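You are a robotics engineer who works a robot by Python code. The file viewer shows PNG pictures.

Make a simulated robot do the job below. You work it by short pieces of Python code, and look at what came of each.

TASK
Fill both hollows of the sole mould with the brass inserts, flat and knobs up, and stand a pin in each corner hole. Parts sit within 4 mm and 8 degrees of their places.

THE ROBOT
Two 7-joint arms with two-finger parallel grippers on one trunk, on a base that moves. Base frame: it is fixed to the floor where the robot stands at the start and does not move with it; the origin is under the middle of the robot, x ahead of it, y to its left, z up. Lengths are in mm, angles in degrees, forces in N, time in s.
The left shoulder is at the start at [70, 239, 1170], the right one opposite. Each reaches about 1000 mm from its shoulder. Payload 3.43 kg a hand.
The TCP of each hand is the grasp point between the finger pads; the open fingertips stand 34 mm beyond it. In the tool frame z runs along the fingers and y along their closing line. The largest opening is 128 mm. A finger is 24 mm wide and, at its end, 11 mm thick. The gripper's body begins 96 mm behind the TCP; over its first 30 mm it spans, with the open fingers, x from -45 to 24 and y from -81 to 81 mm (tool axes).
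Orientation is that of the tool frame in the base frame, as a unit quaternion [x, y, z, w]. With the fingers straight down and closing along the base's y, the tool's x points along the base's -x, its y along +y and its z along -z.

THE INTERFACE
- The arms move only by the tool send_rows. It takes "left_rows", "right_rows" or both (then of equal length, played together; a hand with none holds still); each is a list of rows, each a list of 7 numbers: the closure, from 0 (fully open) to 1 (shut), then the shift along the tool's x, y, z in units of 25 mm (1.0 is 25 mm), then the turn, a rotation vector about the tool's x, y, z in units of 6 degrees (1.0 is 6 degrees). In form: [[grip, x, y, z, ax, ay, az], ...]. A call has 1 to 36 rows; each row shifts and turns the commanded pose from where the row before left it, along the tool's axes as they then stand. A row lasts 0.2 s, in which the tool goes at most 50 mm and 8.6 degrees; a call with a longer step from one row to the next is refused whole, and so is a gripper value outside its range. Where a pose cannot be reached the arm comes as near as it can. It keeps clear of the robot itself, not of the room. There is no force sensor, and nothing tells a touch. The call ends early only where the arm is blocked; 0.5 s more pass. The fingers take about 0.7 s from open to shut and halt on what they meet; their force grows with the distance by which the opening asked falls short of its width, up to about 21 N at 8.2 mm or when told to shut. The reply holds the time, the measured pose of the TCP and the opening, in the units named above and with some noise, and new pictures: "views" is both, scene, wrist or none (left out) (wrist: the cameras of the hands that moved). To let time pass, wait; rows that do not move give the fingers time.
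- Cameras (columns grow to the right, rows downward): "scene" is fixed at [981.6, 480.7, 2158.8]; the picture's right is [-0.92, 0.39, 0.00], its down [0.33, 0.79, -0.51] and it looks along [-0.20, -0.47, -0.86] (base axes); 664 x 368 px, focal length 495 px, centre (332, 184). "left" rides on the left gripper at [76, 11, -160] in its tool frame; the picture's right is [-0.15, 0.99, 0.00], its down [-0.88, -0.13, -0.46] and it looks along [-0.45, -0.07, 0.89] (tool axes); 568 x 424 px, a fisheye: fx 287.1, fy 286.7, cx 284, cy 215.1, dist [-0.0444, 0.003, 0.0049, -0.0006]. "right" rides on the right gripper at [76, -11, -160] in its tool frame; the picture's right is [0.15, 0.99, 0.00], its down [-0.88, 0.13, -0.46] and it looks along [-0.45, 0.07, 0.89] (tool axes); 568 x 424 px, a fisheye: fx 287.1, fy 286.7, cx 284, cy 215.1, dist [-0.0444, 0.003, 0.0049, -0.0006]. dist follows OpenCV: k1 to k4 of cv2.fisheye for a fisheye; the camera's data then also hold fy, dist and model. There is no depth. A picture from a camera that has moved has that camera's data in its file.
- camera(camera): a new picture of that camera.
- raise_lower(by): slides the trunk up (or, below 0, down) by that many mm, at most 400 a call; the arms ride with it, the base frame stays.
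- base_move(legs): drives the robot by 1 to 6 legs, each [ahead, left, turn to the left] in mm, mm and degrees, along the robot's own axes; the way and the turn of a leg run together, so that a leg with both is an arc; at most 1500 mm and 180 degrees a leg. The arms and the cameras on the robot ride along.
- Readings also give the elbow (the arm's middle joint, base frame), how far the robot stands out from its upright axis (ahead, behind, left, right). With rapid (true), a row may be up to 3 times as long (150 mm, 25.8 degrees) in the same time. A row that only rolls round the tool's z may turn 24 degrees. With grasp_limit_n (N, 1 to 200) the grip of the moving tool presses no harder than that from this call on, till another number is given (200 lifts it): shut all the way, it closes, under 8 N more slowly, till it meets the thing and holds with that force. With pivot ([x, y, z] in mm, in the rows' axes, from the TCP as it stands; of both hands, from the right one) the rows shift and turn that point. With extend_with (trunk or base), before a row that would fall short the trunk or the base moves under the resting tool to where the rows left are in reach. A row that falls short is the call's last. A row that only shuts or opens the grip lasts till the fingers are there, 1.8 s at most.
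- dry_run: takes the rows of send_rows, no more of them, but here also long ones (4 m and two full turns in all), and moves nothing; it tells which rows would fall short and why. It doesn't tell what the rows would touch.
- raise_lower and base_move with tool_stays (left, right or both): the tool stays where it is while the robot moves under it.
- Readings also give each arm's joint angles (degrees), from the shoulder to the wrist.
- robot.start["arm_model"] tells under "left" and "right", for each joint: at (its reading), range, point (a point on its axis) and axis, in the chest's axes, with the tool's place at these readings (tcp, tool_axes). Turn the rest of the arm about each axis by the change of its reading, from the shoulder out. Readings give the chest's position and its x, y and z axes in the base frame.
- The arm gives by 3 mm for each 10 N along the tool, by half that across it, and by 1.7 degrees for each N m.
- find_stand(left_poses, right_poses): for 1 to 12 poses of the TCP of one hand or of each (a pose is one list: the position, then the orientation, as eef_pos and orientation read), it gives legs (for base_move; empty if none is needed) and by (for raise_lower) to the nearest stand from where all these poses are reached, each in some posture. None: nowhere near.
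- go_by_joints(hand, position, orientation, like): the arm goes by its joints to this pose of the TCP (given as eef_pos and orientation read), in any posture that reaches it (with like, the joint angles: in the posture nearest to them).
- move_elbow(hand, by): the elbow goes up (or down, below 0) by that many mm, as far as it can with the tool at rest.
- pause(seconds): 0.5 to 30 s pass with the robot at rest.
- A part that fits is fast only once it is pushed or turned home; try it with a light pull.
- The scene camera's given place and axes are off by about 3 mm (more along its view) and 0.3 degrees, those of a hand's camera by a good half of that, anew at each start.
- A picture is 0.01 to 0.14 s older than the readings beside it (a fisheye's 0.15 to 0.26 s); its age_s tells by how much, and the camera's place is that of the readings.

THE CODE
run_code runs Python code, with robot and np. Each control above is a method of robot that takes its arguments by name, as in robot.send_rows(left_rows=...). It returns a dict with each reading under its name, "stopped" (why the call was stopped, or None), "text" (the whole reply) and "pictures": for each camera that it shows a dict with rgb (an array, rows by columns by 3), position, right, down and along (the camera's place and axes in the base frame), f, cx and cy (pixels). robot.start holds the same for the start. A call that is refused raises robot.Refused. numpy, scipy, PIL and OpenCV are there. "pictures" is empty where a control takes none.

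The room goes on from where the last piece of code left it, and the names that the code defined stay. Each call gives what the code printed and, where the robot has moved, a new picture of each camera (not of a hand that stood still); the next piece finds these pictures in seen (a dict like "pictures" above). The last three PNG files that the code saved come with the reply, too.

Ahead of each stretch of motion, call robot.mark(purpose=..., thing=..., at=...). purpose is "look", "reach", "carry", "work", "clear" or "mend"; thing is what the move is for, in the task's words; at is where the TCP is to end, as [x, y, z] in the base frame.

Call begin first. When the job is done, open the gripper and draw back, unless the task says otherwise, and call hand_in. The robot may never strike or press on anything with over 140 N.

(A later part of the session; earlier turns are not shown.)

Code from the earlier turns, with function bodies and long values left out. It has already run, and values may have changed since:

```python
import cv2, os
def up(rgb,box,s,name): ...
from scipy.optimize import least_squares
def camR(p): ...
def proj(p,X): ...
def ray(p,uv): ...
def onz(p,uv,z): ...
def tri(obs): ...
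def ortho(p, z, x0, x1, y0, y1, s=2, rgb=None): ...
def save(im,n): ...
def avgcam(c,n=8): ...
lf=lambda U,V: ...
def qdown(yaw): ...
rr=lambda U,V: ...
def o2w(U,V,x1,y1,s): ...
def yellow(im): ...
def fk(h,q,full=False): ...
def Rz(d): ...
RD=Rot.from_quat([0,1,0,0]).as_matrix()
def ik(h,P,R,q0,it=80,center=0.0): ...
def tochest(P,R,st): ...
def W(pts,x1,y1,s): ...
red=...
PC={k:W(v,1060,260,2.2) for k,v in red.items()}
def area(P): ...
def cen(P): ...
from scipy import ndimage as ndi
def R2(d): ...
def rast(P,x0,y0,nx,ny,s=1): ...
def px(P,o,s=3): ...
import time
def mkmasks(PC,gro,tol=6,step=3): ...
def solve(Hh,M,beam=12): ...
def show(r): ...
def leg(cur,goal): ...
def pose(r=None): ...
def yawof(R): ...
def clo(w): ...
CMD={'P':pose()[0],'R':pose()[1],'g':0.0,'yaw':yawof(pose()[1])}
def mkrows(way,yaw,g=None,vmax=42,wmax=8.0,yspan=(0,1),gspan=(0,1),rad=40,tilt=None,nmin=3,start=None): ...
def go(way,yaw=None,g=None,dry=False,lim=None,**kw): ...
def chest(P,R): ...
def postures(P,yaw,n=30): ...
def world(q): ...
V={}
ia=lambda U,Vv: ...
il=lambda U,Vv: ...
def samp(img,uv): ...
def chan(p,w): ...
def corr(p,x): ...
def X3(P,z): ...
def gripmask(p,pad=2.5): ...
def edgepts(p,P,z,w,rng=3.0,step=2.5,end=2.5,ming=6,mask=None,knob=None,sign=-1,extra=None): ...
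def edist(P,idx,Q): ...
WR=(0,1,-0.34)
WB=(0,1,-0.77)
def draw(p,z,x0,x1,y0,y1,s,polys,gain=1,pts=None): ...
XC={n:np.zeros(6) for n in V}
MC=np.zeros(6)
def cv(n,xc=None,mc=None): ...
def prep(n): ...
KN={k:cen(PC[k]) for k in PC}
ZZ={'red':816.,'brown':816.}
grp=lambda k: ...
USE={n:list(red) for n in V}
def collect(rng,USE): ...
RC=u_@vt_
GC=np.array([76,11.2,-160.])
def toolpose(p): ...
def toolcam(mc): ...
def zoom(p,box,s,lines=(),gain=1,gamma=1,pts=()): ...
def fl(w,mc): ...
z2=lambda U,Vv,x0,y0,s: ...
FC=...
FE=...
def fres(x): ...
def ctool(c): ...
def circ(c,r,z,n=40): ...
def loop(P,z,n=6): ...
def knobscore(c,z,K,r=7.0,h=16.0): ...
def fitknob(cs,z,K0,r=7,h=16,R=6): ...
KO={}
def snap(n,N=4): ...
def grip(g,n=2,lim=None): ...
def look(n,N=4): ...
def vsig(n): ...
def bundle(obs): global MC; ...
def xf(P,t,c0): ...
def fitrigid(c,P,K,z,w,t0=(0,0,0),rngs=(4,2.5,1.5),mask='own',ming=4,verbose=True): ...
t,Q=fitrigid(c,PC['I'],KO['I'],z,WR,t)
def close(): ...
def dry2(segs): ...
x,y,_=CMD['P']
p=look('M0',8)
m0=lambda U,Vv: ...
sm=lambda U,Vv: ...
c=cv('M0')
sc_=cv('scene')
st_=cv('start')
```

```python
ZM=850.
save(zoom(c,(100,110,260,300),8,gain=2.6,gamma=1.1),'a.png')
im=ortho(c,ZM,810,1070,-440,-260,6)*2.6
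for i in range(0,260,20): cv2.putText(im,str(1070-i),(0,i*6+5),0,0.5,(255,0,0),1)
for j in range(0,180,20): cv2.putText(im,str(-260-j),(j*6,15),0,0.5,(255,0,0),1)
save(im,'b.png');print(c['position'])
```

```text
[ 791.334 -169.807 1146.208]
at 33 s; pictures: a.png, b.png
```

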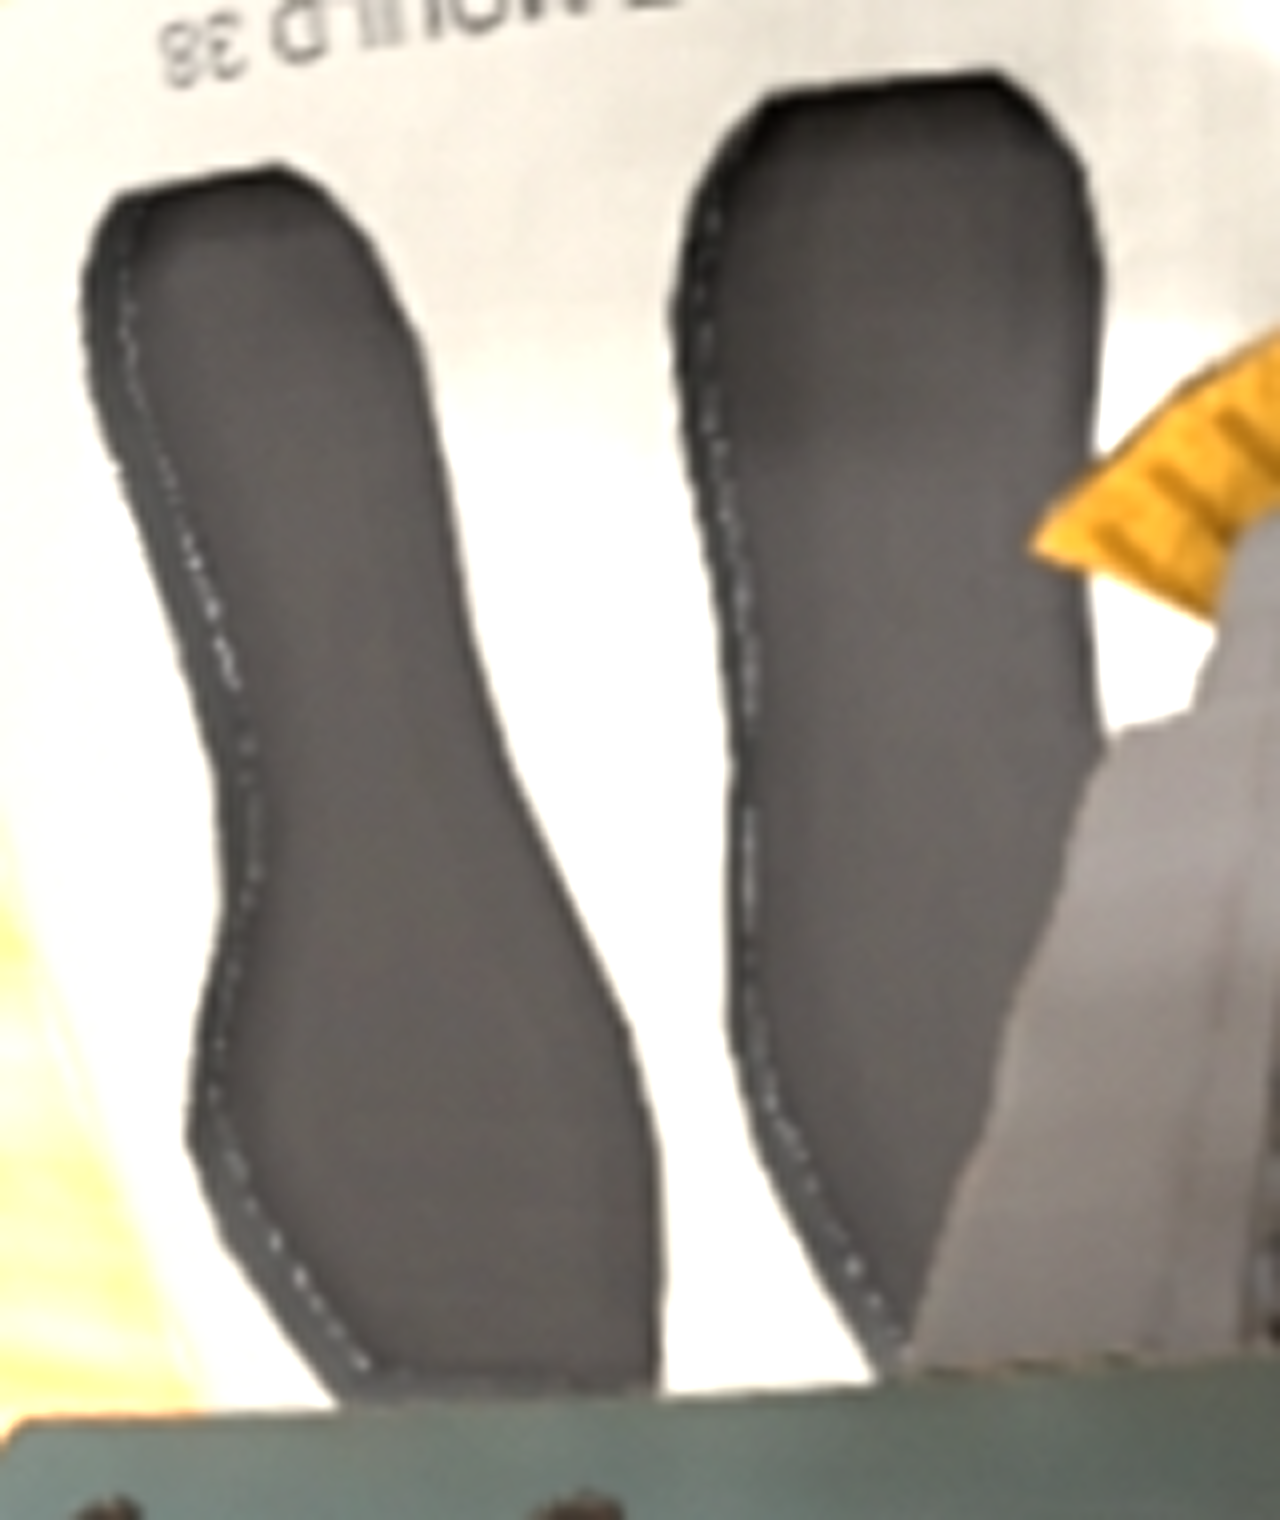

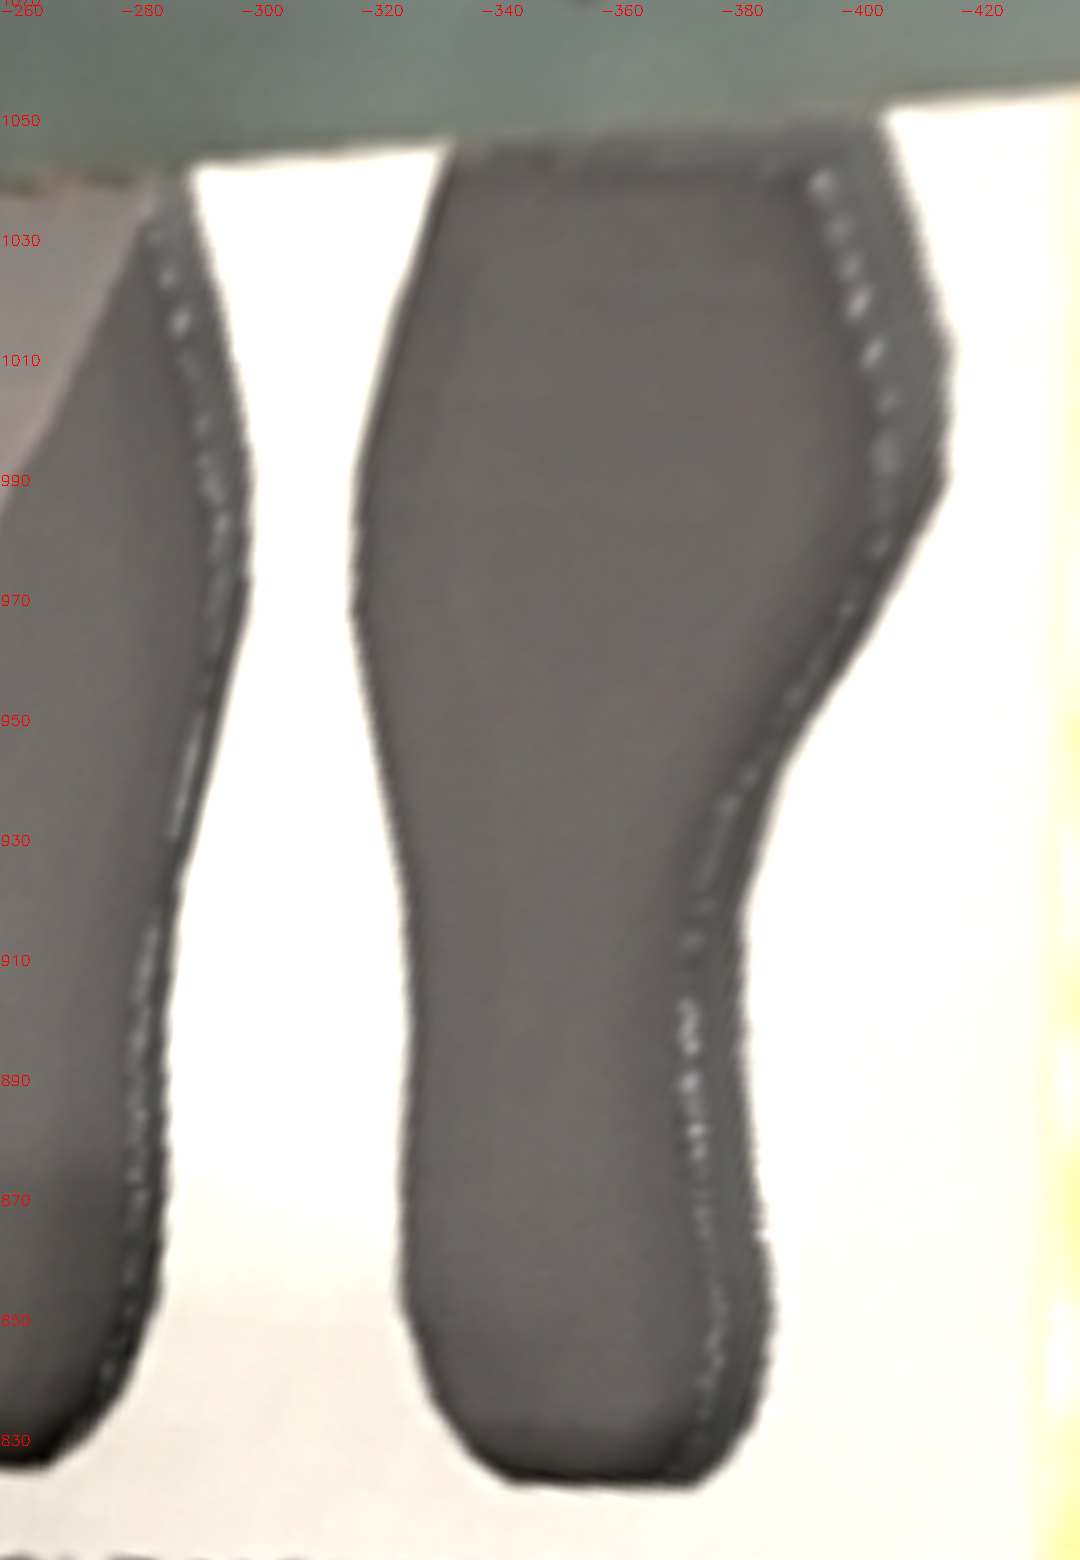

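```python
# mould model: frame centre (x0,y0), angle; u along the sole, v to the left
US=np.array([-116,-111,-105,-95,-85,-73,-62,-50,-39,-27.5,-16,-4.5,7,18.5,30,41.5,53,64.5,76,87,100,116.])
inn=np.array([(823,-345),(829,-338),(838,-332),(854,-327),(900,-328.5),(923,-327),(968,-318.7),(990,-319.5),(1015,-325),(1055,-338)])
out=np.array([(822,-376),(832,-385),(853,-389),(876,-386),(900,-384),(920,-384),(943,-391),(965,-405),(989,-418),(1012,-419),(1054,-406)])
f0=np.array([938.5,-309.2,-1.68])
tom=lambda P,f:(np.asarray(P)-f[:2])@R2(f[2])
frm=lambda Q,f:np.asarray(Q)@R2(f[2]).T+f[:2]
a_=tom(inn,f0);b_=tom(out,f0)
MP=np.r_[f0,ZM,-115.,117.,-149.,151.,128.,-np.interp(US,a_[:,0],a_[:,1]),-np.interp(US,b_[:,0],b_[:,1])]
def mpolys(m):
    f=m[:3];n=len(US);u=m[4]+(US+116)/232*(m[5]-m[4]);vi=m[9:9+n];vo=m[9+n:9+2*n]
    HL=np.r_[np.c_[u,vi],np.c_[u,vo][::-1]];HR=(HL*[1,-1])[::-1]
    MO=np.array([[m[6],-m[8]],[m[7],-m[8]],[m[7],m[8]],[m[6],m[8]]])
    return {'HL':frm(HL,f),'HR':frm(HR,f),'MO':frm(MO,f)}
WH=(0,0,1);WO=(-0.6,0,1)
def heldmask(p,Pt,pad=3):
    # Pt: outline of the held insert in the tool frame (n,3)
    m=p['mask'].copy();tc=toolcam(MC)
    uv=proj(tc,np.r_[Pt,Pt+[0,0,6]]);t=np.zeros_like(m);cv2.fillConvexPoly(t,cv2.convexHull(np.round(uv).astype(np.int32)),1)
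    return m|cv2.dilate(t,np.ones((2*pad+1,2*pad+1),np.uint8))
def mcollect(c,m,rng,mask):
    o={}
    for k,P in mpolys(m).items():
        if k=='MO': o[k]=edgepts(c,P,m[3],WO,rng=rng,mask=mask,sign=-1,ming=3,step=5,end=3)
        else: o[k]=edgepts(c,P,m[3],WH,rng=rng,mask=mask,sign=1,ming=6,step=2.5,end=1.2)
    return o
def mfit(views,rngs=(4,2.5,1.5),freecam=()):
    global MP
    n=len(US)
    for n_ in views: chan(V[n_],WH);chan(V[n_],WO)
    for rng in rngs:
        obs={v:mcollect(cv(v),MP,rng*(1.5 if v=='scene' else 1),V[v].get('mask2',V[v]['mask'])) for v in views}
        m0=MP.copy();fc=list(freecam)
        def f(x):
            m=x[:len(m0)];Ps=mpolys(m);o=[]
            for v in views:
                c=cv(v,x[len(m0)+6*fc.index(v):][:6]) if v in fc else cv(v)
                for k,E in obs[v].items():
                    if len(E):
                        r=edist(Ps[k],E[:,0].astype(int),onz(c,E[:,1:3],m[3])[:,:2])*E[:,3]/0.6; o.append(r/(1+(r/0.7)**2)**0.35*(0.6 if k=='MO' else 1))
            pr=[(m-m0)/4,[(m[4]+m[5]-m0[4]-m0[5])*0,(m[6]+m[7])*5],np.diff(m[9:9+n],2)[3:]/4,np.diff(m[9+n:],2)[3:]/4]
            pr+=[x[len(m0)+6*i:][:6]/vsig(v) for i,v in enumerate(fc)]
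            return np.concatenate(o+pr)
        s=least_squares(f,np.concatenate([m0]+[XC[v] for v in fc]),max_nfev=8,diff_step=None);MP=s.x[:len(m0)]
        for i,v in enumerate(fc): XC[v]=s.x[len(m0)+6*i:][:6].copy()
    print('cost',round(s.cost),'n',len(s.fun),MP[:9])
# held insert outline in the tool frame
c=cv('I5');P,Rt=ctool(c);held=(X3(xf(PC['I'],t,KO['I']),ZZ['red'])-P)@Rt
V['M0']['mask2']=heldmask(V['M0'],held)
tt=time.time();mfit(['M0','scene','start']);print(time.time()-tt)
Ps=mpolys(MP);print(area(Ps['HL']),area(Ps['HR']))
save(np.hstack([draw(cv(n),MP[3],775,1105,-445,-165,3.2,Ps.values(),1.4) for n in('M0','scene')]),'a.png')
# depth from the bright seam at the foot of the wall
c=cv('M0');img=chan(V['M0'],WH);ds=np.arange(6,20,0.5)
for k in('HL','HR'):
    Q=loop(Ps[k],0,6)[:,:2];m_=tom(Q,MP[:3]);cenv=55 if k=='HL' else -55
    sel=(m_[:,1]<cenv-15)&(m_[:,0]>-95)&(m_[:,0]<85)
    sc=[samp(img,proj(c,X3(Q[sel],MP[3]-d))).mean() for d in ds];print(k,ds[np.argmax(sc)],np.round(sc,0))
```

```text
cost 27 n 1220 [ 940.514 -309.657   -1.595  848.739 -116.79   116.436 -151.051  151.051  129.347]
6.4660890102386475
16740.077559578232 16740.077559578174
HL 12.5 [29. 29. 29. 30. 31. 32. 33. 34. 34. 35. 36. 37. 37. 37. 37. 37. 36. 36. 35. 35. 34. 33. 33. 32. 32. 31. 31. 31.]
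HR 13.0 [33. 33. 33. 33. 33. 33. 33. 34. 34. 35. 36. 37. 38. 39. 39. 39. 39. 38. 37. 35. 34. 34. 33. 33. 33. 32. 33. 33.]
at 33 s; pictures: a.png
```

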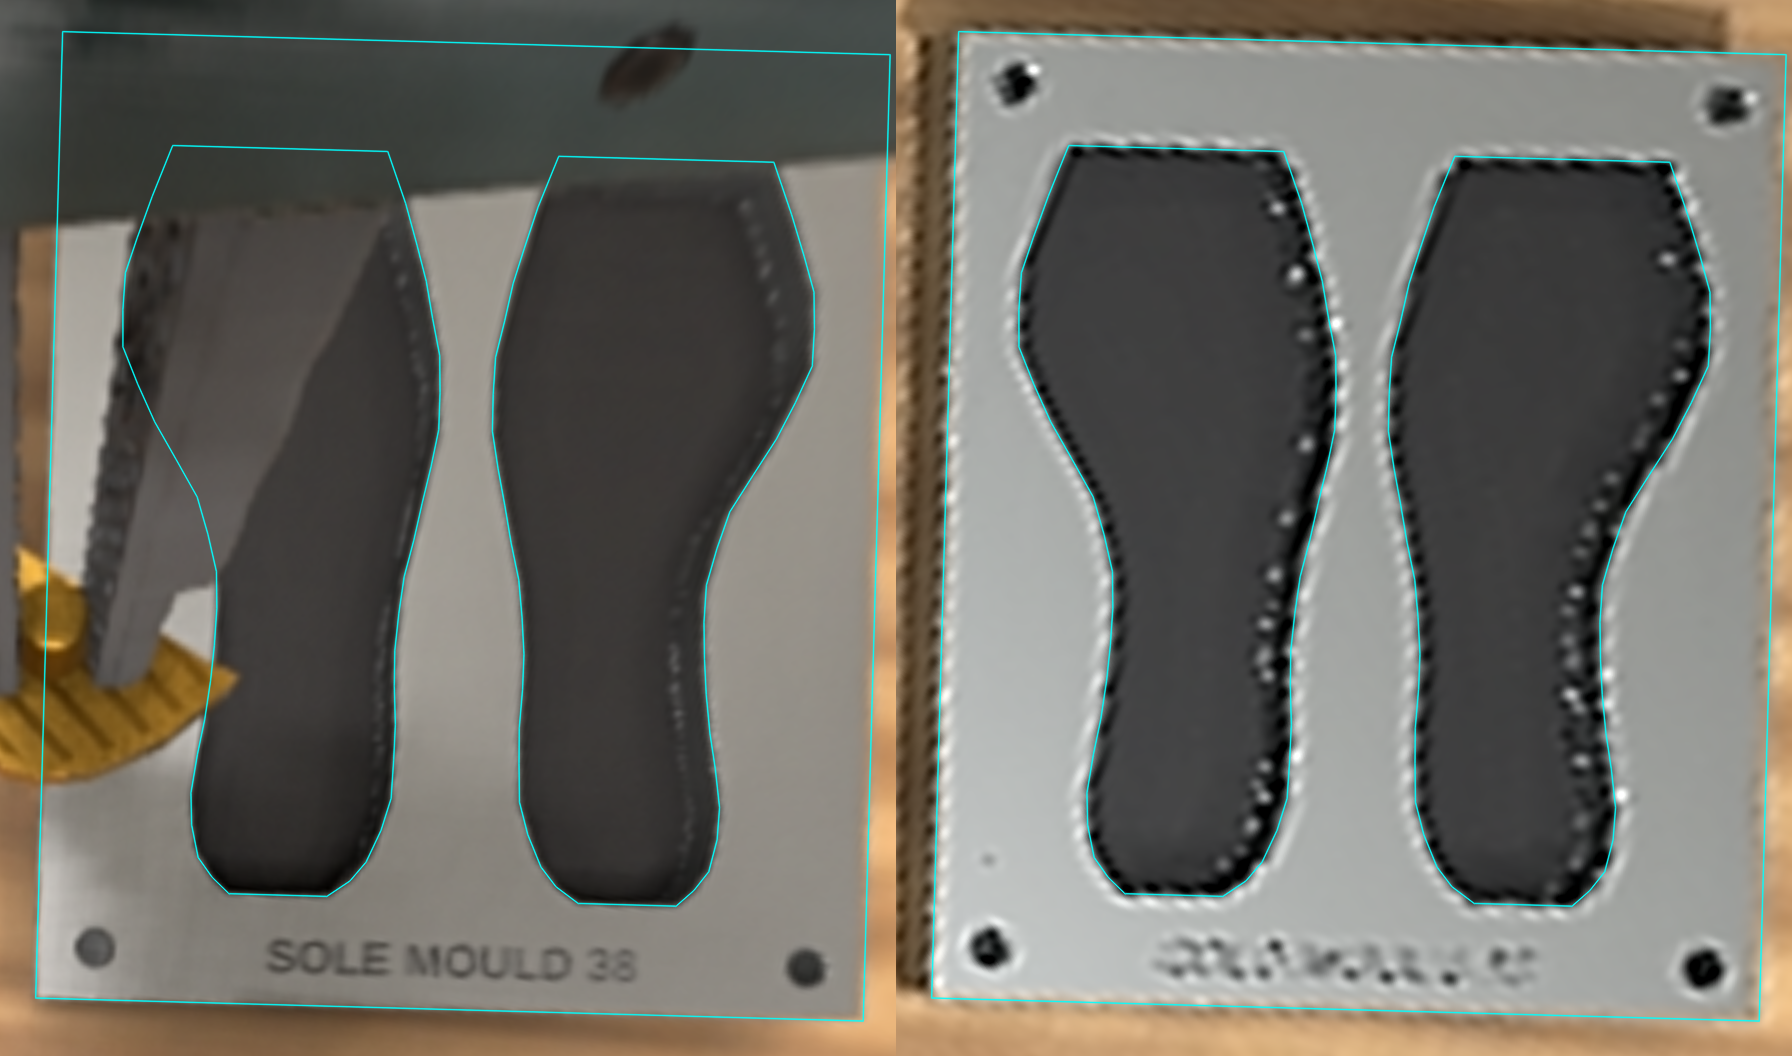

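```python
def sdist(P,Q):
    a=P;e=np.roll(P,-1,0)-P;d=Q[:,None]-a;tt=np.clip((d*e).sum(2)/(e*e).sum(1),0,1);D=np.linalg.norm(d-tt[...,None]*e,axis=2).min(1)
    c=((a[:,1]>Q[:,1:2])!=(a[:,1]+e[:,1]>Q[:,1:2]))&(Q[:,0:1]<a[:,0]+(Q[:,1:2]-a[:,1])*e[:,0]/np.where(abs(e[:,1])<1e-12,1e-12,e[:,1]))
    return np.where(c.sum(1)%2==1,-D,D)
def bpts(P,st=2.0,end=1.5):
    o=[]
    for i in range(len(P)):
        a,b=P[i],P[(i+1)%len(P)];L=np.linalg.norm(b-a);o.append(a+(b-a)/L*np.linspace(min(end,L/3),L-min(end,L/3),max(2,int(L/st)))[:,None])
    return np.vstack(o)
def shape(k): return PC[k]-KO.get(k,cen(PC[k]))     # about the knob, in the tray orientation
def placed(k,t): return shape(k)@R2(t[2]).T+t[:2]
def fitchain(H,init,g0=(0.5,1.0),fixg=False,scales=(3,1.5,0.7)):
    ks=list(init);x=np.r_[np.concatenate([init[k] for k in ks]),g0];B={k:bpts(shape(k)) for k in ks}
    def dists(x):
        Ps={k:placed(k,x[3*i:3*i+3]) for i,k in enumerate(ks)};o={}
        for i,k in enumerate(ks):
            Q=B[k]@R2(x[3*i+2]).T+x[3*i:3*i+2];D=[-sdist(H,Q)]
            for j,l in enumerate(ks): D.append(sdist(Ps[l],Q) if l!=k and np.linalg.norm(x[3*i:3*i+2]-x[3*j:3*j+2])<95 else np.full(len(Q),99.))
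            o[k]=np.array(D)
        return o
    for sc in scales:
        D=dists(x);who={k:D[k].argmin(0) for k in ks};ok={k:D[k].min(0)<2.5*sc+2 for k in ks}
        def f(x):
            D=dists(x);return np.concatenate([(D[k][who[k],np.arange(len(who[k]))]-np.where(who[k]==0,x[-2],x[-1]))[ok[k]] for k in ks]+[(x[-2:]-g0)*(100 if fixg else 0.5)])
        s=least_squares(f,x,loss='cauchy',f_scale=sc/2,max_nfev=10);x=s.x
    D=dists(x);info={}
    for k in ks:
        w=D[k].argmin(0);d=D[k].min(0);info[k]={(['wall']+ks)[j]:(d[w==j].min().round(1).item(),np.median(d[w==j]).round(1).item(),d[w==j].max().round(1).item()) for j in np.unique(w) if (w==j).sum()>2}
    return {k:x[3*i:3*i+3] for i,k in enumerate(ks)},x[-2:],info
def showsol(sol,name='a.png'):
    im=np.full((1250,1250,3),255,np.uint8);Ps=mpolys(MP);f=lambda P:np.round(np.c_[625-(P[:,1]-MP[1])*5,625-(P[:,0]-MP[0])*5]*16).astype(np.int32)
    for k in('HL','HR'): cv2.polylines(im,[f(Ps[k])],True,(0,0,0),1,cv2.LINE_AA,4)
    for k,t in sol.items():
        cv2.polylines(im,[f(placed(k,t))],True,(220,0,0),1,cv2.LINE_AA,4);cv2.putText(im,k,tuple((f(t[None,:2])[0]//16+[-8,8]).tolist()),0,0.8,(0,0,0),2);cv2.circle(im,tuple((f(t[None,:2])[0]//16).tolist()),35,(0,0,200),1)
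    save(im,name)
def ini(k,a,x,y): return np.r_[np.array([x,y])+R2(a)@(KO.get(k,cen(PC[k]))-cen(PC[k])),a]
HL,HR=Ps['HL'],Ps['HR']
sol,g,info=fitchain(HL,{'I':ini('I',131,847,-253),'B':ini('B',270,881,-250),'D':ini('D',282,918,-260),'E':ini('E',283,953,-250)})
print(g);[print(k,sol[k],info[k]) for k in sol]
s2,g2,info=fitchain(HR,{'G':ini('G',184,840,-358)},g0=g);print(s2,g2,info)
s3,g3,info=fitchain(HR,{'I':ini('I',131,845,-358)},g0=g);print('I in right',s3,g3,info)
s3,g3,info=fitchain(HL,{'G':ini('G',184,843,-253)},g0=g);print('G in left',s3,g3,info)
showsol({**sol,**s2})
```

```text
[0.111 0.488]
I [ 849.723 -255.832  135.499] {'wall': (-0.3, 0.2, 0.9), 'B': (0.5, 0.5, 0.5)}
B [ 882.368 -257.837  273.01 ] {'wall': (-0.4, -0.0, 0.8), 'I': (0.5, 0.5, 0.5), 'D': (0.5, 0.5, 0.9)}
D [ 916.523 -262.951  283.256] {'wall': (-0.5, -0.0, 1.4), 'B': (0.5, 0.5, 0.5), 'E': (0.5, 0.5, 0.5)}
E [ 957.153 -254.875  285.331] {'wall': (-0.2, 1.3, 32.5), 'D': (0.5, 0.5, 33.7)}
{'G': array([ 841.897, -357.987,  184.259])} [0.698 0.488] {'G': {'wall': (-0.1, 0.8, 30.7)}}
I in right {'I': array([ 844.843, -362.012,  151.891])} [-0.216  0.488] {'I': {'wall': (-5.8, -0.1, 30.4)}}
G in left {'G': array([ 843.88 , -251.477,  184.391])} [-0.276  0.488] {'G': {'wall': (-3.3, 0.9, 30.3)}}
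at 33 s; pictures: a.png
```

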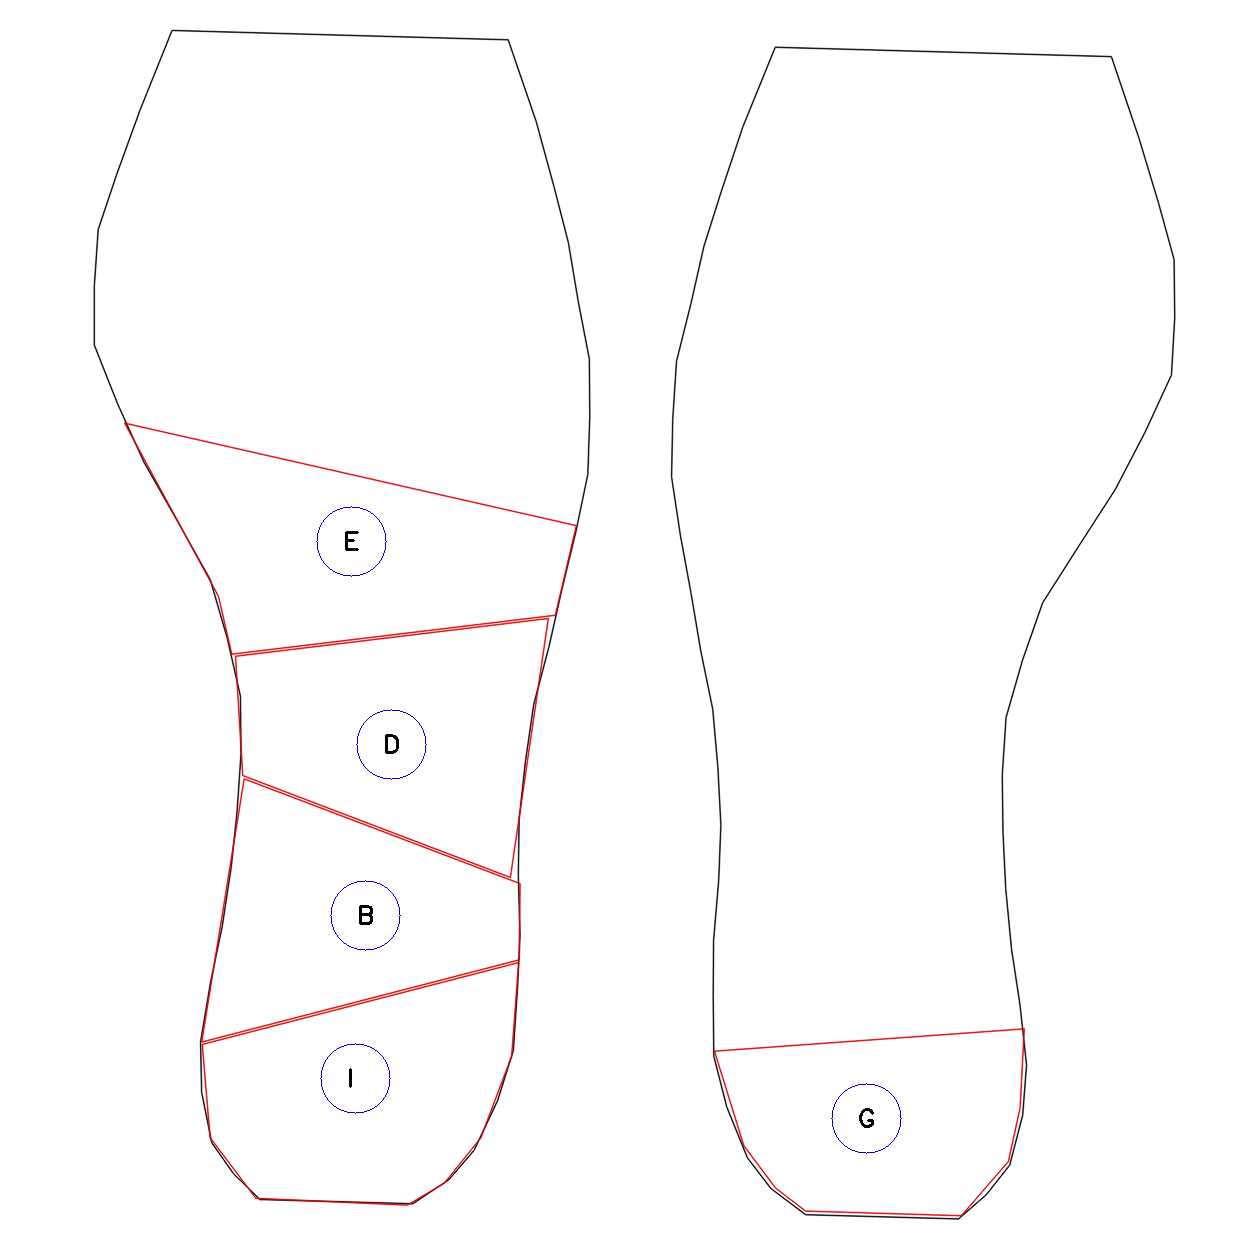

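```python
def chan(p,w):
    key=('ch',tuple(np.round(w,3)))
    if key not in p:
        rgb=p['rgb'] if len(w)==3 else 255*(np.maximum(p['rgb'],0)/255)**w[3]
        p[key]=ndi.spline_filter(rgb@np.array(w[:3],float),3)
    return p[key]
for w in[WR,(0,1,-0.2,2.2),(0,1,0),(0,1,0,2.2),(1,0,0),(0.3,0.6,0.1)]:
    print(w);row=[]
    for n in('start','I0','I1','I4','I5','I3','M0'):
        chan(V[n],w);c=cv(n);r=[];rs=[];fa=[]
        for k in'CDEG':
            E=edgepts(c,PC[k],ZZ['red'],w,rng=1.5,mask=c['mask'],knob=KO[k],ming=1)
            Q=onz(c,E[:,1:3],ZZ['red'])[:,:2];idx=E[:,0].astype(int);e=np.roll(PC[k],-1,0)-PC[k];e/=np.linalg.norm(e,axis=1)[:,None]
            fa+=list(((c['position'][:2]-Q)*np.c_[e[idx,1],-e[idx,0]]).sum(1)/(c['position'][2]-ZZ['red']));r+=list(edist(PC[k],idx,Q));rs+=list(1/E[:,3])
        r,rs,fa=map(np.array,(r,rs,fa));print('  ',n,'mm/px',np.median(rs).round(2),'away',np.median(r[fa<0]).round(2),'facing',np.median(r[fa>0.15]).round(2))
# edge profile of the hollow's near rim (a clean step) in M0
c=cv('M0');P=mpolys(MP)['HR'];d=np.arange(-4,4.01,0.5);pr=[]
for i in range(len(P)):
    a,b=P[i],P[(i+1)%len(P)];e=(b-a)/np.linalg.norm(b-a);nr=np.array([e[1],-e[0]])
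    if nr[1]>0.9 and 880<a[0]<1000:
        G=a+(b-a)*np.linspace(0,1,20)[:,None,None]+nr*d[None,:,None];pr.append(samp(chan(V['M0'],(0,1,0)),proj(c,X3(G,MP[3]))).mean(0))
pr=np.mean(pr,0);print(pr.round(1));print(np.diff(pr).round(1));print(np.diff(255*(pr/255)**2.2).round(1))
```

```text
(0, 1, -0.34)
   start mm/px 1.76 away 0.08 facing 0.15
   I0 mm/px 1.26 away 0.02 facing 0.01
   I1 mm/px 1.13 away 0.02 facing 0.02
   I4 mm/px 1.04 away -0.0 facing -0.03
   I5 mm/px 0.94 away -0.03 facing -0.04
   I3 mm/px 0.99 away -0.0 facing 0.0
   M0 mm/px 1.61 away -0.02 facing 0.29
(0, 1, -0.2, 2.2)
   start mm/px 1.76 away -0.37 facing -0.5
   I0 mm/px 1.26 away -0.3 facing -0.48
   I1 mm/px 1.13 away -0.24 facing -0.4
   I4 mm/px 1.04 away -0.2 facing -0.4
   I5 mm/px 0.94 away -0.22 facing -0.36
   I3 mm/px 0.99 away -0.2 facing -0.31
   M0 mm/px 1.61 away -0.23 facing -0.2
(0, 1, 0)
   start mm/px 1.76 away 0.09 facing 0.09
   I0 mm/px 1.26 away 0.01 facing -0.03
   I1 mm/px 1.13 away 0.02 facing -0.0
   I4 mm/px 1.04 away 0.01 facing -0.06
   I5 mm/px 0.94 away -0.03 facing -0.06
   I3 mm/px 0.99 away 0.0 facing -0.01
   M0 mm/px 1.61 away -0.05 facing 0.26
(0, 1, 0, 2.2)
   start mm/px 1.76 away -0.37 facing -0.5
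   I0 mm/px 1.26 away -0.29 facing -0.48
   I1 mm/px 1.13 away -0.23 facing -0.41
   I4 mm/px 1.04 away -0.19 facing -0.4
   I5 mm/px 0.94 away -0.21 facing -0.36
   I3 mm/px 0.99 away -0.2 facing -0.31
   M0 mm/px 1.6 away -0.24 facing -0.21
(1, 0, 0)
   start mm/px 1.76 away 0.03 facing 0.03
   I0 mm/px 1.26 away -0.0 facing -0.03
   I1 mm/px 1.13 away 0.01 facing -0.01
   I4 mm/px 1.04 away -0.02 facing -0.06
   I5 mm/px 0.94 away -0.05 facing -0.06
   I3 mm/px 0.99 away 0.0 facing -0.02
   M0 mm/px 1.5 away -0.18 facing 0.28
(0.3, 0.6, 0.1)
   start mm/px 1.76 away 0.07 facing 0.06
   I0 mm/px 1.26 away 0.01 facing -0.04
   I1 mm/px 1.13 away 0.01 facing -0.01
   I4 mm/px 1.04 away 0.0 facing -0.06
   I5 mm/px 0.94 away -0.04 facing -0.06
   I3 mm/px 0.99 away -0.0 facing -0.02
   M0 mm/px 1.54 away -0.11 facing 0.25
[ 36.3  35.2  34.1  33.8  35.3  39.8  48.   59.3  72.4  85.3  96.  103.6 108.  110.  110.5 110.2 109.8]
[-1.1 -1.1 -0.3  1.5  4.5  8.1 11.4 13.1 12.9 10.7  7.6  4.4  2.   0.5 -0.2 -0.4]
[-0.2 -0.2 -0.1  0.3  1.   2.2  3.8  5.7  6.9  6.8  5.4  3.4  1.6  0.4 -0.2 -0.3]
at 33 s; pictures: none, as the robot has not moved
```

```python
def upcam(n):
    p=dict(V[n]);tc=toolcam(MC);p['position']=RD@tc['position'];p['right'],p['down'],p['along']=camR(tc)@RD.T;return p
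def inhand(n,k,t0,zh,w,rngs=(2.5,1.5,1.2),verbose=True):
    # pose of the insert (knob x,y, angle) in the upright hand frame
    chan(V[n],w);c=upcam(n);t,Q=fitrigid(c,shape(k),np.zeros(2),zh,w,t0,rngs,verbose=verbose);return t
def heldpts(k,th,zh): return X3(placed(k,th),zh)@RD
def piecepose(n,th,zh):
    P,Rt=ctool(cv(n));U=Rt@RD.T;K=P+U@np.r_[th[:2],zh];return K,yawof(Rt)+th[2],np.degrees(U[:2,2])
def mloc(n,rngs=(3,2,1.2),verbose=True):
    p=V[n];chan(p,WH);chan(p,WO);Ps=mpolys(MP);x=XC[n].copy();sg=np.array([2,2,1.5,.15,.15,.2])
    for rng in rngs:
        ob=mcollect(cv(n,x),MP,rng,p.get('mask2',p['mask']))
        def rr(x):
            c=cv(n,x);return np.concatenate([edist(Ps[k],E[:,0].astype(int),onz(c,E[:,1:3],MP[3])[:,:2])*E[:,3]*(0.5 if k=='MO' else 1) for k,E in ob.items() if len(E)])
        def f(x): r=rr(x)/0.5;return np.r_[r/(1+(r/0.7)**2)**0.35,x/sg]
        x=least_squares(f,x,max_nfev=10).x
    XC[n]=x;r=rr(x)
    if verbose: print(' mloc',n,x.round(2),'n',len(r),'mad',np.median(abs(r)).round(2))
def aim(n,tgt,th,zh,ztop):
    # commanded pose that puts the held insert at tgt with its top at ztop, from the measured view n
    K,a,tilt=piecepose(n,th,zh);P,Rt=ctool(cv(n));da=(tgt[2]-a+180)%360-180
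    Kn=P+Rz(da)@(K-P);d=np.r_[tgt[:2],ztop]-Kn
    print(' insert at',K.round(2),round(a%360,2),'error',(K[:2]-tgt[:2]).round(2),round(-da,2),'bottom over rim',round(K[2]-6-MP[3],1),'tilt',tilt.round(2))
    return V[n]['cmd']['P']+d,V[n]['cmd']['yaw']+da
zh=-38.6
a0=0.85+85.2
th=inhand('I6','I',(-1,0,a0),zh,WR)
for w in[(0,1,-0.59),(0,1,0),(1,0,-1),(0,1,-1)]: print(w);inhand('M0','I',th,zh,w)
TG=dict(sol);TG.update(s2)
Pn,yw=aim('M0',TG['I'],th,zh,MP[3]+6+10);print(Pn,yw)
go([Pn+[0,0,22],Pn],yw,vmax=25,rad=20,yspan=(0,0.85))
p=look('M1',6);p['mask2']=heldmask(p,heldpts('I',th,zh));mloc('M1')
aim('M1',TG['I'],th,zh,MP[3]+6+1.5)
def ov(n,k=None,th=None,zh=None,tgt=None,box=(170,60,400,260),s=6,gain=1.2,gamma=0.75,extra=()):
    c=cv(n);L=[proj(c,loop(P,MP[3])) for P in mpolys(MP).values()]+list(extra)
    if k: L.append(proj(upcam(n),loop(placed(k,th),zh)))
    return zoom(c,box,s,L,gain,gamma)
save(ov('M1','I',th,zh),'a.png')
```

```text
rigid [-1.38 -0.83 85.79] n 37 mean -0.01 mad 0.06
(0, 1, -0.59)
 rigid [-1.49 -0.44 86.09] n 35 mean -0.03 mad 0.16
(0, 1, 0)
 rigid [-1.41 -0.48 86.38] n 33 mean -0.02 mad 0.19
(1, 0, -1)
 rigid [-2.08 -0.25 86.71] n 39 mean 0.06 mad 0.26
(0, 1, -1)
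 rigid [-1.71 -0.32 86.05] n 39 mean 0.05 mad 0.19
 insert at [ 865.99 -177.82  946.89] 90.45 error [16.27 78.01] -45.05 bottom over rim 92.2 tilt [0.05 0.25]
[ 850.549 -255.385  902.848] 50.046519293454594
t 34.8 n 8 P [ 848.8 -255.9  903.3] err [-1.7 -0.5  0.5] rot err [ 0.    0.   -0.14] w 14.2 q [-48.3, 141.5, -29.7, 122.1, 138.7, 1.0, 94.1] elb [818.8, -253.8, 1479.7]
M1 cam-tcp - cmd [-0.2 -0.3  1.9] reading - cmd [-1.6 -0.7  0.5] rot [ 0.08 -0.04 -0.28]
 mloc M1 [-1.54  2.35  0.27  0.01  0.07  0.06] n 384 mad 0.12
 insert at [ 848.29 -254.81  866.31] 135.61 error [-1.43  1.03] 0.11 bottom over rim 11.6 tilt [ 0.03 -0.08]
at 35 s; pictures: scene, left, a.png
```

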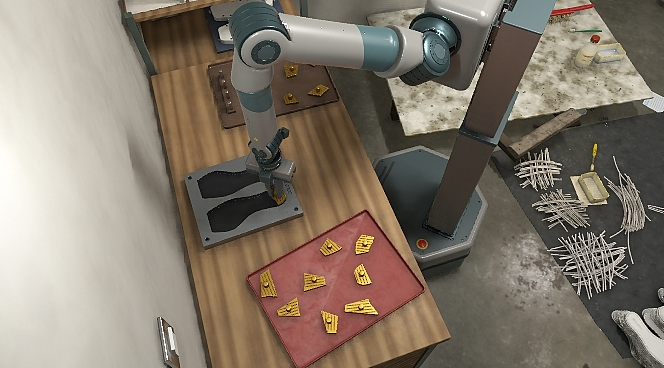

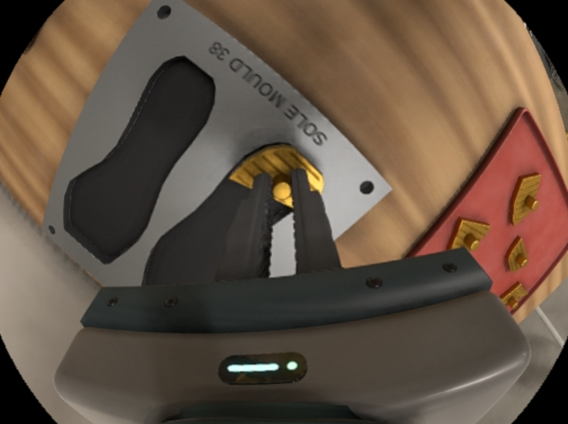

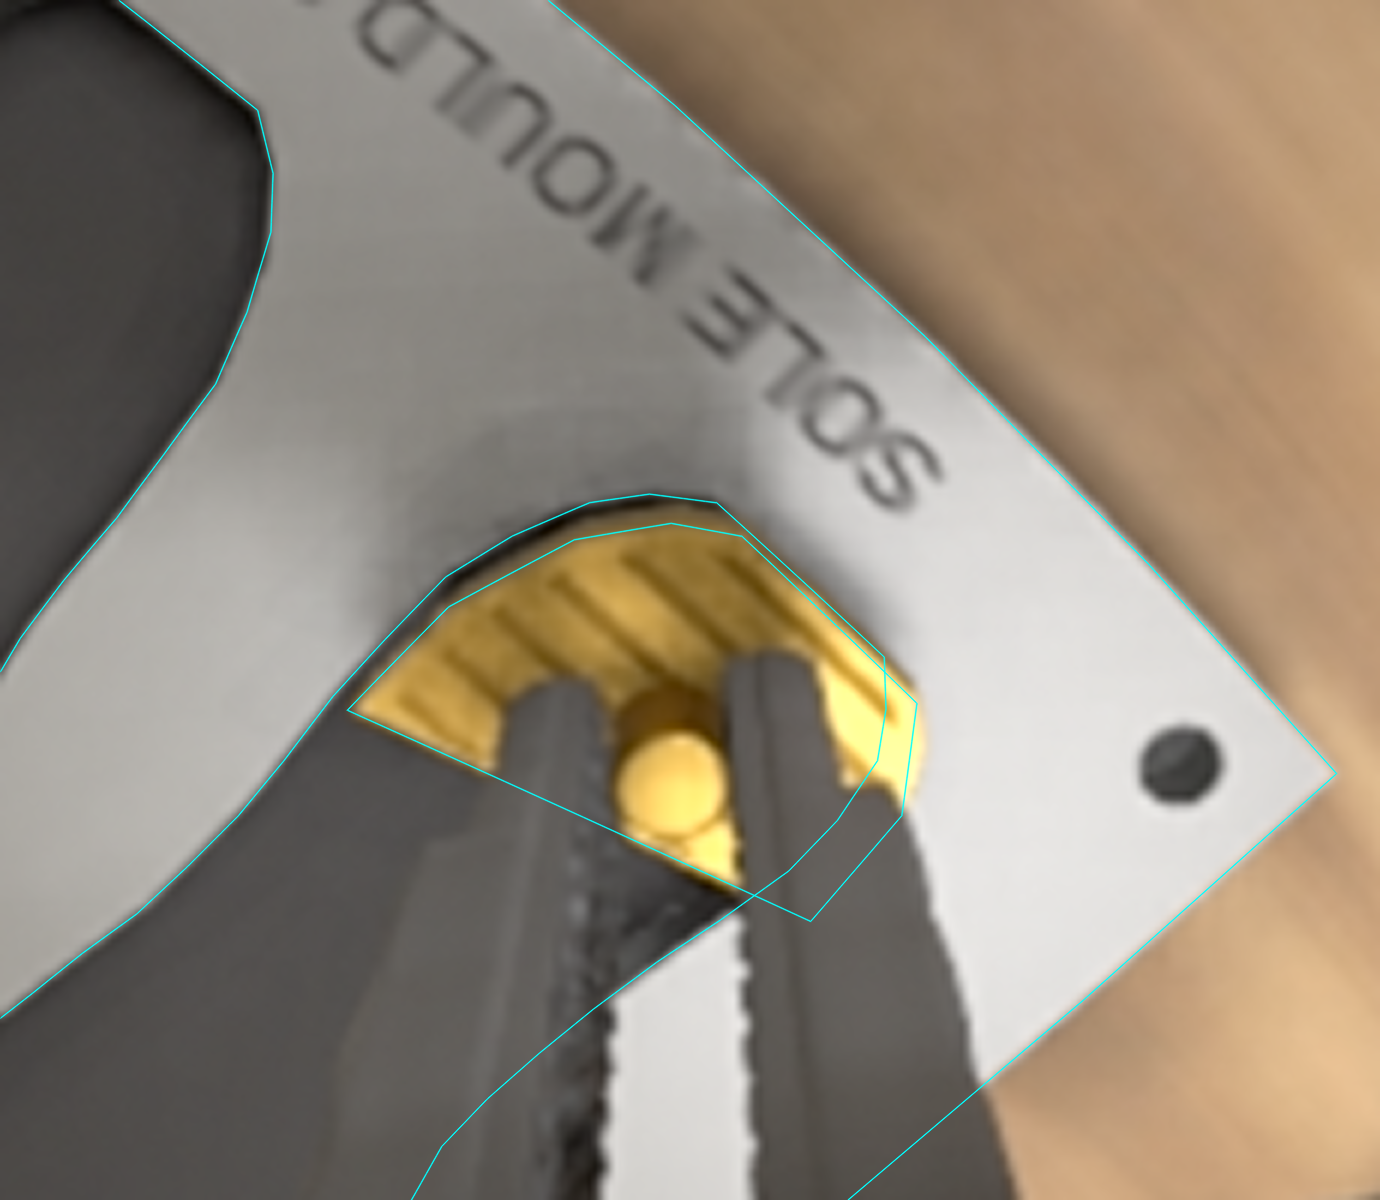

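```python
IN=np.zeros(3)  # focal (per mille), cx, cy corrections of the left camera
def cv(n,xc=None,mc=None,intr=None):
    p=V[n];x=(XC[n] if xc is None else xc).copy();mc=MC if mc is None else mc;intr=IN if intr is None else intr
    if n.startswith('scene'): return corr(p,XC['scene'] if xc is None else xc)
    if n.startswith('R_'): return corr(p,x)
    q=corr(p,x+np.r_[p['Rt']@mc[:3],p['Rt']@mc[3:]]);return setin(q,intr)
def setin(q,intr):
    q['f']=287.1*(1+intr[0]/1000);q['fy']=286.7*(1+intr[0]/1000);q['cx']=284+intr[1];q['cy']=215.1+intr[2];return q
def toolcam(mc,intr=None):
    p={k:V['I1'][k] for k in('f','fy','cx','cy','dist','model')};p['position']=GC.copy();p['right'],p['down'],p['along']=RC
    return setin(corr(p,mc),IN if intr is None else intr)
def upcam(n):
    p=dict(V[n]);tc=toolcam(MC);p['position']=RD@tc['position'];p['right'],p['down'],p['along']=camR(tc)@RD.T;return setin(p,IN)
FP=np.array([11.1,0.45,34.0])
def fres2(mc,intr,fp):
    c=toolcam(mc,intr);hx,dw,zt=fp;o=[]
    for w,sx,sy,uv in FC: o+=list((proj(c,[sx*hx,sy*(w/2+dw),zt])-uv)/0.6)
    for w,sx,sy,uv in FE:
        d=ray(c,uv);n=np.cross(d,[0,0,1]);n/=np.linalg.norm(n);o.append(n@(np.array([sx*hx,sy*(w/2+dw),0])-c['position'])/0.35)
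    return np.r_[o,mc[:3]/1.8,mc[3:6]/0.2,(hx-12)/1,dw/0.5,(zt-34)/0.7,intr/[2,0.6,0.6]]
MV=['scene','start','M0','M1']
def collect2(rng):
    obs=[]
    for n,ks in USE.items():
        prep(n);p=cv(n);m=p.get('mask2',p['mask'])
        for k in ks:
            z=ZZ[grp(k)];u=proj(p,np.r_[cen(PC[k]),z])
            if n!='scene' and np.hypot(*(u-[284,215]))>310: continue
            E=edgepts(p,PC[k],z,WR if k in red else WB,rng=rng*(1.4 if n=='scene' else 1),mask=m,knob=KN[k],ming=4,end=2)
            if len(E):
                Q=onz(p,E[:,1:3],z)[:,:2];idx=E[:,0].astype(int);e=np.roll(PC[k],-1,0)-PC[k];e/=np.linalg.norm(e,axis=1)[:,None]
                fa=((p['position'][:2]-Q)*np.c_[e[idx,1],-e[idx,0]]).sum(1)/(p['position'][2]-z)
                E[:,3]*=np.where(fa>0.45,0.5,1)*(0.6 if n=='scene' else 1);obs.append((n,k,E))
    for n in MV:
        chan(V[n],WH);chan(V[n],WO)
        for k,E in mcollect(cv(n),MP,rng*(1.5 if n=='scene' else 1),V[n].get('mask2',V[n]['mask'])).items():
            if len(E): E[:,3]*=(0.5 if k=='MO' else 1)*(0.6 if n=='scene' else 1);obs.append((n,k,E))
    return obs
def bundle2(obs,its=3):
    global MC,MP,IN,FP
    ks=sorted({o[1] for o in obs if o[1] in PC});ns=sorted({o[0] for o in obs});nm=len(MP);nu=len(US)
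    x0=np.r_[ZZ['red'],ZZ['brown'],MC,IN,FP,MP,np.concatenate([XC[n] for n in ns]),np.concatenate([PC[k].ravel() for k in ks])]
    b=14+nm;iv={n:b+6*i for i,n in enumerate(ns)};ip={};j=b+6*len(ns)
    for k in ks: ip[k]=j;j+=PC[k].size
    N=len(x0);sig=np.r_[30,30,[1e3]*12,[4.]*nm,np.concatenate([vsig(n) for n in ns]),np.full(N-b-6*len(ns),4.)]
    mu=x0.copy();mu[b:b+6*len(ns)]=0;x=x0.copy()
    L=[]
    def row(ii,vv): r=np.zeros(N);r[ii]=vv;L.append(r)
    row([20,21],[5,5])
    for o in(23,23+nu):
        for i in range(3,nu-2): row([o+i,o+i+1,o+i+2],np.array([1,-2,1])/4)
    L=np.array(L)
    for it in range(its):
        H=np.diag(1/sig**2)+L.T@L;g=(x-mu)/sig**2+L.T@(L@x);cost=0
        ff=lambda y:fres2(y[:6],y[6:9],y[9:]);r=ff(x[2:14]);J=np.array([ff(x[2:14]+0.01*e)-r for e in np.eye(12)]).T/0.01;H[2:14,2:14]+=J.T@J;g[2:14]+=J.T@r
        cams={}
        for n in ns:
            xc=x[iv[n]:iv[n]+6];mc=x[2:8];ii=x[8:11]
            cams[n]=[cv(n,xc,mc,ii)]+[cv(n,xc,mc+0.01*e,ii) for e in np.eye(6)]+[cv(n,xc,mc,ii+0.01*e) for e in np.eye(3)]+[cv(n,xc+0.01*e,mc,ii) for e in np.eye(6)]
        m=x[14:b];MPs=[mpolys(m)]+[mpolys(m+0.01*e) for e in np.eye(nm)]
        for n,k,E in obs:
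            idx=E[:,0].astype(int);wt=E[:,3]/0.6
            if k in PC: iz=0 if k in red else 1;P=x[ip[k]:ip[k]+PC[k].size].reshape(-1,2);PP=[P+0.01*e.reshape(-1,2) for e in np.eye(P.size)];pc=np.r_[ip[k]:ip[k]+P.size]
            else: iz=17;P=MPs[0][k];pc=np.r_[14:17,18:b];PP=[MPs[i-13][k] for i in pc]
            Q=onz(cams[n][0],E[:,1:3],x[iz])[:,:2];r=edist(P,idx,Q)
            J=[edist(P,idx,onz(cams[n][0],E[:,1:3],x[iz]+0.01)[:,:2])]+[edist(P,idx,onz(c,E[:,1:3],x[iz])[:,:2]) for c in cams[n][1:]]+[edist(P_,idx,Q) for P_ in PP]
            J=(np.array(J)-r).T/0.01; cols=np.r_[iz,2:11,iv[n]:iv[n]+6,pc]
            w=wt**2/(1+(r*wt/0.6)**2); H[np.ix_(cols,cols)]+=J.T@(J*w[:,None]); g[cols]+=J.T@(w*r);cost+=(w*r*r).sum()
        x=x-np.linalg.solve(H,g)
    ZZ['red'],ZZ['brown']=x[:2];MC=x[2:8].copy();IN=x[8:11].copy();FP=x[11:14].copy();MP=x[14:b].copy()
    for n in ns: XC[n]=x[iv[n]:iv[n]+6].copy()
    for k in ks:
        old=cen(PC[k]);PC[k]=x[ip[k]:ip[k]+PC[k].size].reshape(-1,2).copy()
        if k in KO: KO[k]=KO[k]+cen(PC[k])-old
        KN[k]=KO.get(k,cen(PC[k]))
    C=np.linalg.inv(H)
    print('cost',round(cost),'n',sum(len(o[2]) for o in obs),'z',x[[0,1,17]].round(2),'+-',np.sqrt(np.diag(C)[[0,1,17]]).round(2),'rel',np.sqrt(C[0,0]+C[17,17]-2*C[0,17]).round(2),'MC',MC.round(2),'IN',IN.round(2))
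def refine_poly(obs,k,thr=0.22):
    P=PC[k];Qs=[];I=[];Wt=[]
    for n,kk,E in obs:
        if kk==k: Qs.append(onz(cv(n),E[:,1:3],ZZ[grp(k)])[:,:2]);I.append(E[:,0].astype(int));Wt.append(E[:,3]**2)
    Q=np.vstack(Qs);I=np.concatenate(I);Wt=np.concatenate(Wt);new=[];r=np.clip(edist(P,I,Q),-1.2,1.2)
    for i in range(len(P)):
        a,b=P[i],P[(i+1)%len(P)];Ln=np.linalg.norm(b-a);e=(b-a)/Ln;new.append(a);s=I==i
        if Ln<10 or s.sum()<8: continue
        u=(Q[s]-a)@e;best=None;w=np.sqrt(Wt[s])
        for u0 in np.arange(4.5,Ln-4.4,1.0):
            A=np.c_[np.ones(s.sum()),u,np.minimum(u/u0,(Ln-u)/(Ln-u0))];co,res,_,_=np.linalg.lstsq(A*w[:,None],r[s]*w,rcond=None)
            e2=((A@co-r[s])**2*Wt[s]).sum()
            if best is None or e2<best[0]: best=(e2,u0,co)
        e0=((r[s])**2*Wt[s]).sum()
        if best and abs(best[2][2])>thr*1.5 and best[0]<0.75*e0:
            new.append(a+e*best[1]+np.array([e[1],-e[0]])*(best[2][0]+best[2][1]*best[1]+best[2][2]));print(k,'edge',i,'len',round(Ln),'bend',best[2][2].round(2),'at',best[1],round(best[0]/e0,2))
    old=cen(P);PC[k]=np.array(new)
USE['M1']=list('ABCDEFGH')
tt=time.time()
for rng in(2.5,1.5):
    obs=collect2(rng);bundle2(obs)
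for k in red: refine_poly(obs,k)
obs=collect2(1.5);bundle2(obs);print(time.time()-tt)
for n in XC: print(n,XC[n].round(2))
```

```text
cost 273 n 5950 z [833.51 816.   847.51] +- [ 0.99 30.    1.03] rel 0.52 MC [-0.71  1.14 -0.73 -0.05 -0.16 -0.08] IN [1.   0.21 0.21]
cost 253 n 5934 z [833.26 816.   847.29] +- [ 0.99 30.    1.03] rel 0.51 MC [-0.73  1.13 -0.67 -0.05 -0.16 -0.09] IN [1.12 0.22 0.25]
C edge 3 len 24 bend 0.4 at 5.5 0.54
D edge 0 len 24 bend -1.4 at 11.5 0.43
D edge 2 len 52 bend -1.64 at 29.5 0.21
E edge 0 len 40 bend 0.64 at 13.5 0.3
F edge 0 len 27 bend 1.46 at 13.5 0.3
F edge 4 len 28 bend 0.89 at 7.5 0.63
G edge 4 len 15 bend 1.19 at 5.5 0.12
G edge 5 len 12 bend 0.61 at 7.5 0.65
G edge 6 len 15 bend 1.3 at 8.5 0.18
H edge 4 len 12 bend 0.56 at 5.5 0.71
I edge 0 len 19 bend 0.38 at 12.5 0.66
I edge 1 len 15 bend 1.01 at 5.5 0.33
cost 222 n 5898 z [833.21 816.   847.26] +- [ 0.99 30.    1.03] rel 0.51 MC [-0.72  1.15 -0.66 -0.04 -0.17 -0.08] IN [1.1  0.23 0.27]
14.119195461273193
start [-0.12  0.14 -0.52 -0.01 -0.02  0.01]
I0 [ 2.03 -2.01  0.98 -0.07  0.08  0.01]
scene [-1.05  1.61 -1.57  0.22 -0.06 -0.31]
I1 [ 1.14 -1.13  4.47 -0.1   0.   -0.05]
I2 [ 0.69 -0.09 -0.21 -0.04 -0.01  0.03]
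I3 [ 0.51 -0.65 -0.35 -0.01  0.06  0.03]
I4 [ 0.57  0.44 -0.3  -0.01  0.02  0.07]
I5 [-0.07  0.74 -0.11  0.04  0.02  0.03]
I6 [0. 0. 0. 0. 0. 0.]
M0 [-0.27 -1.4   1.33  0.03  0.02 -0.02]
M1 [-0.84  0.92 -0.08  0.02  0.03  0.01]
at 35 s; pictures: none, as the robot has not moved
```

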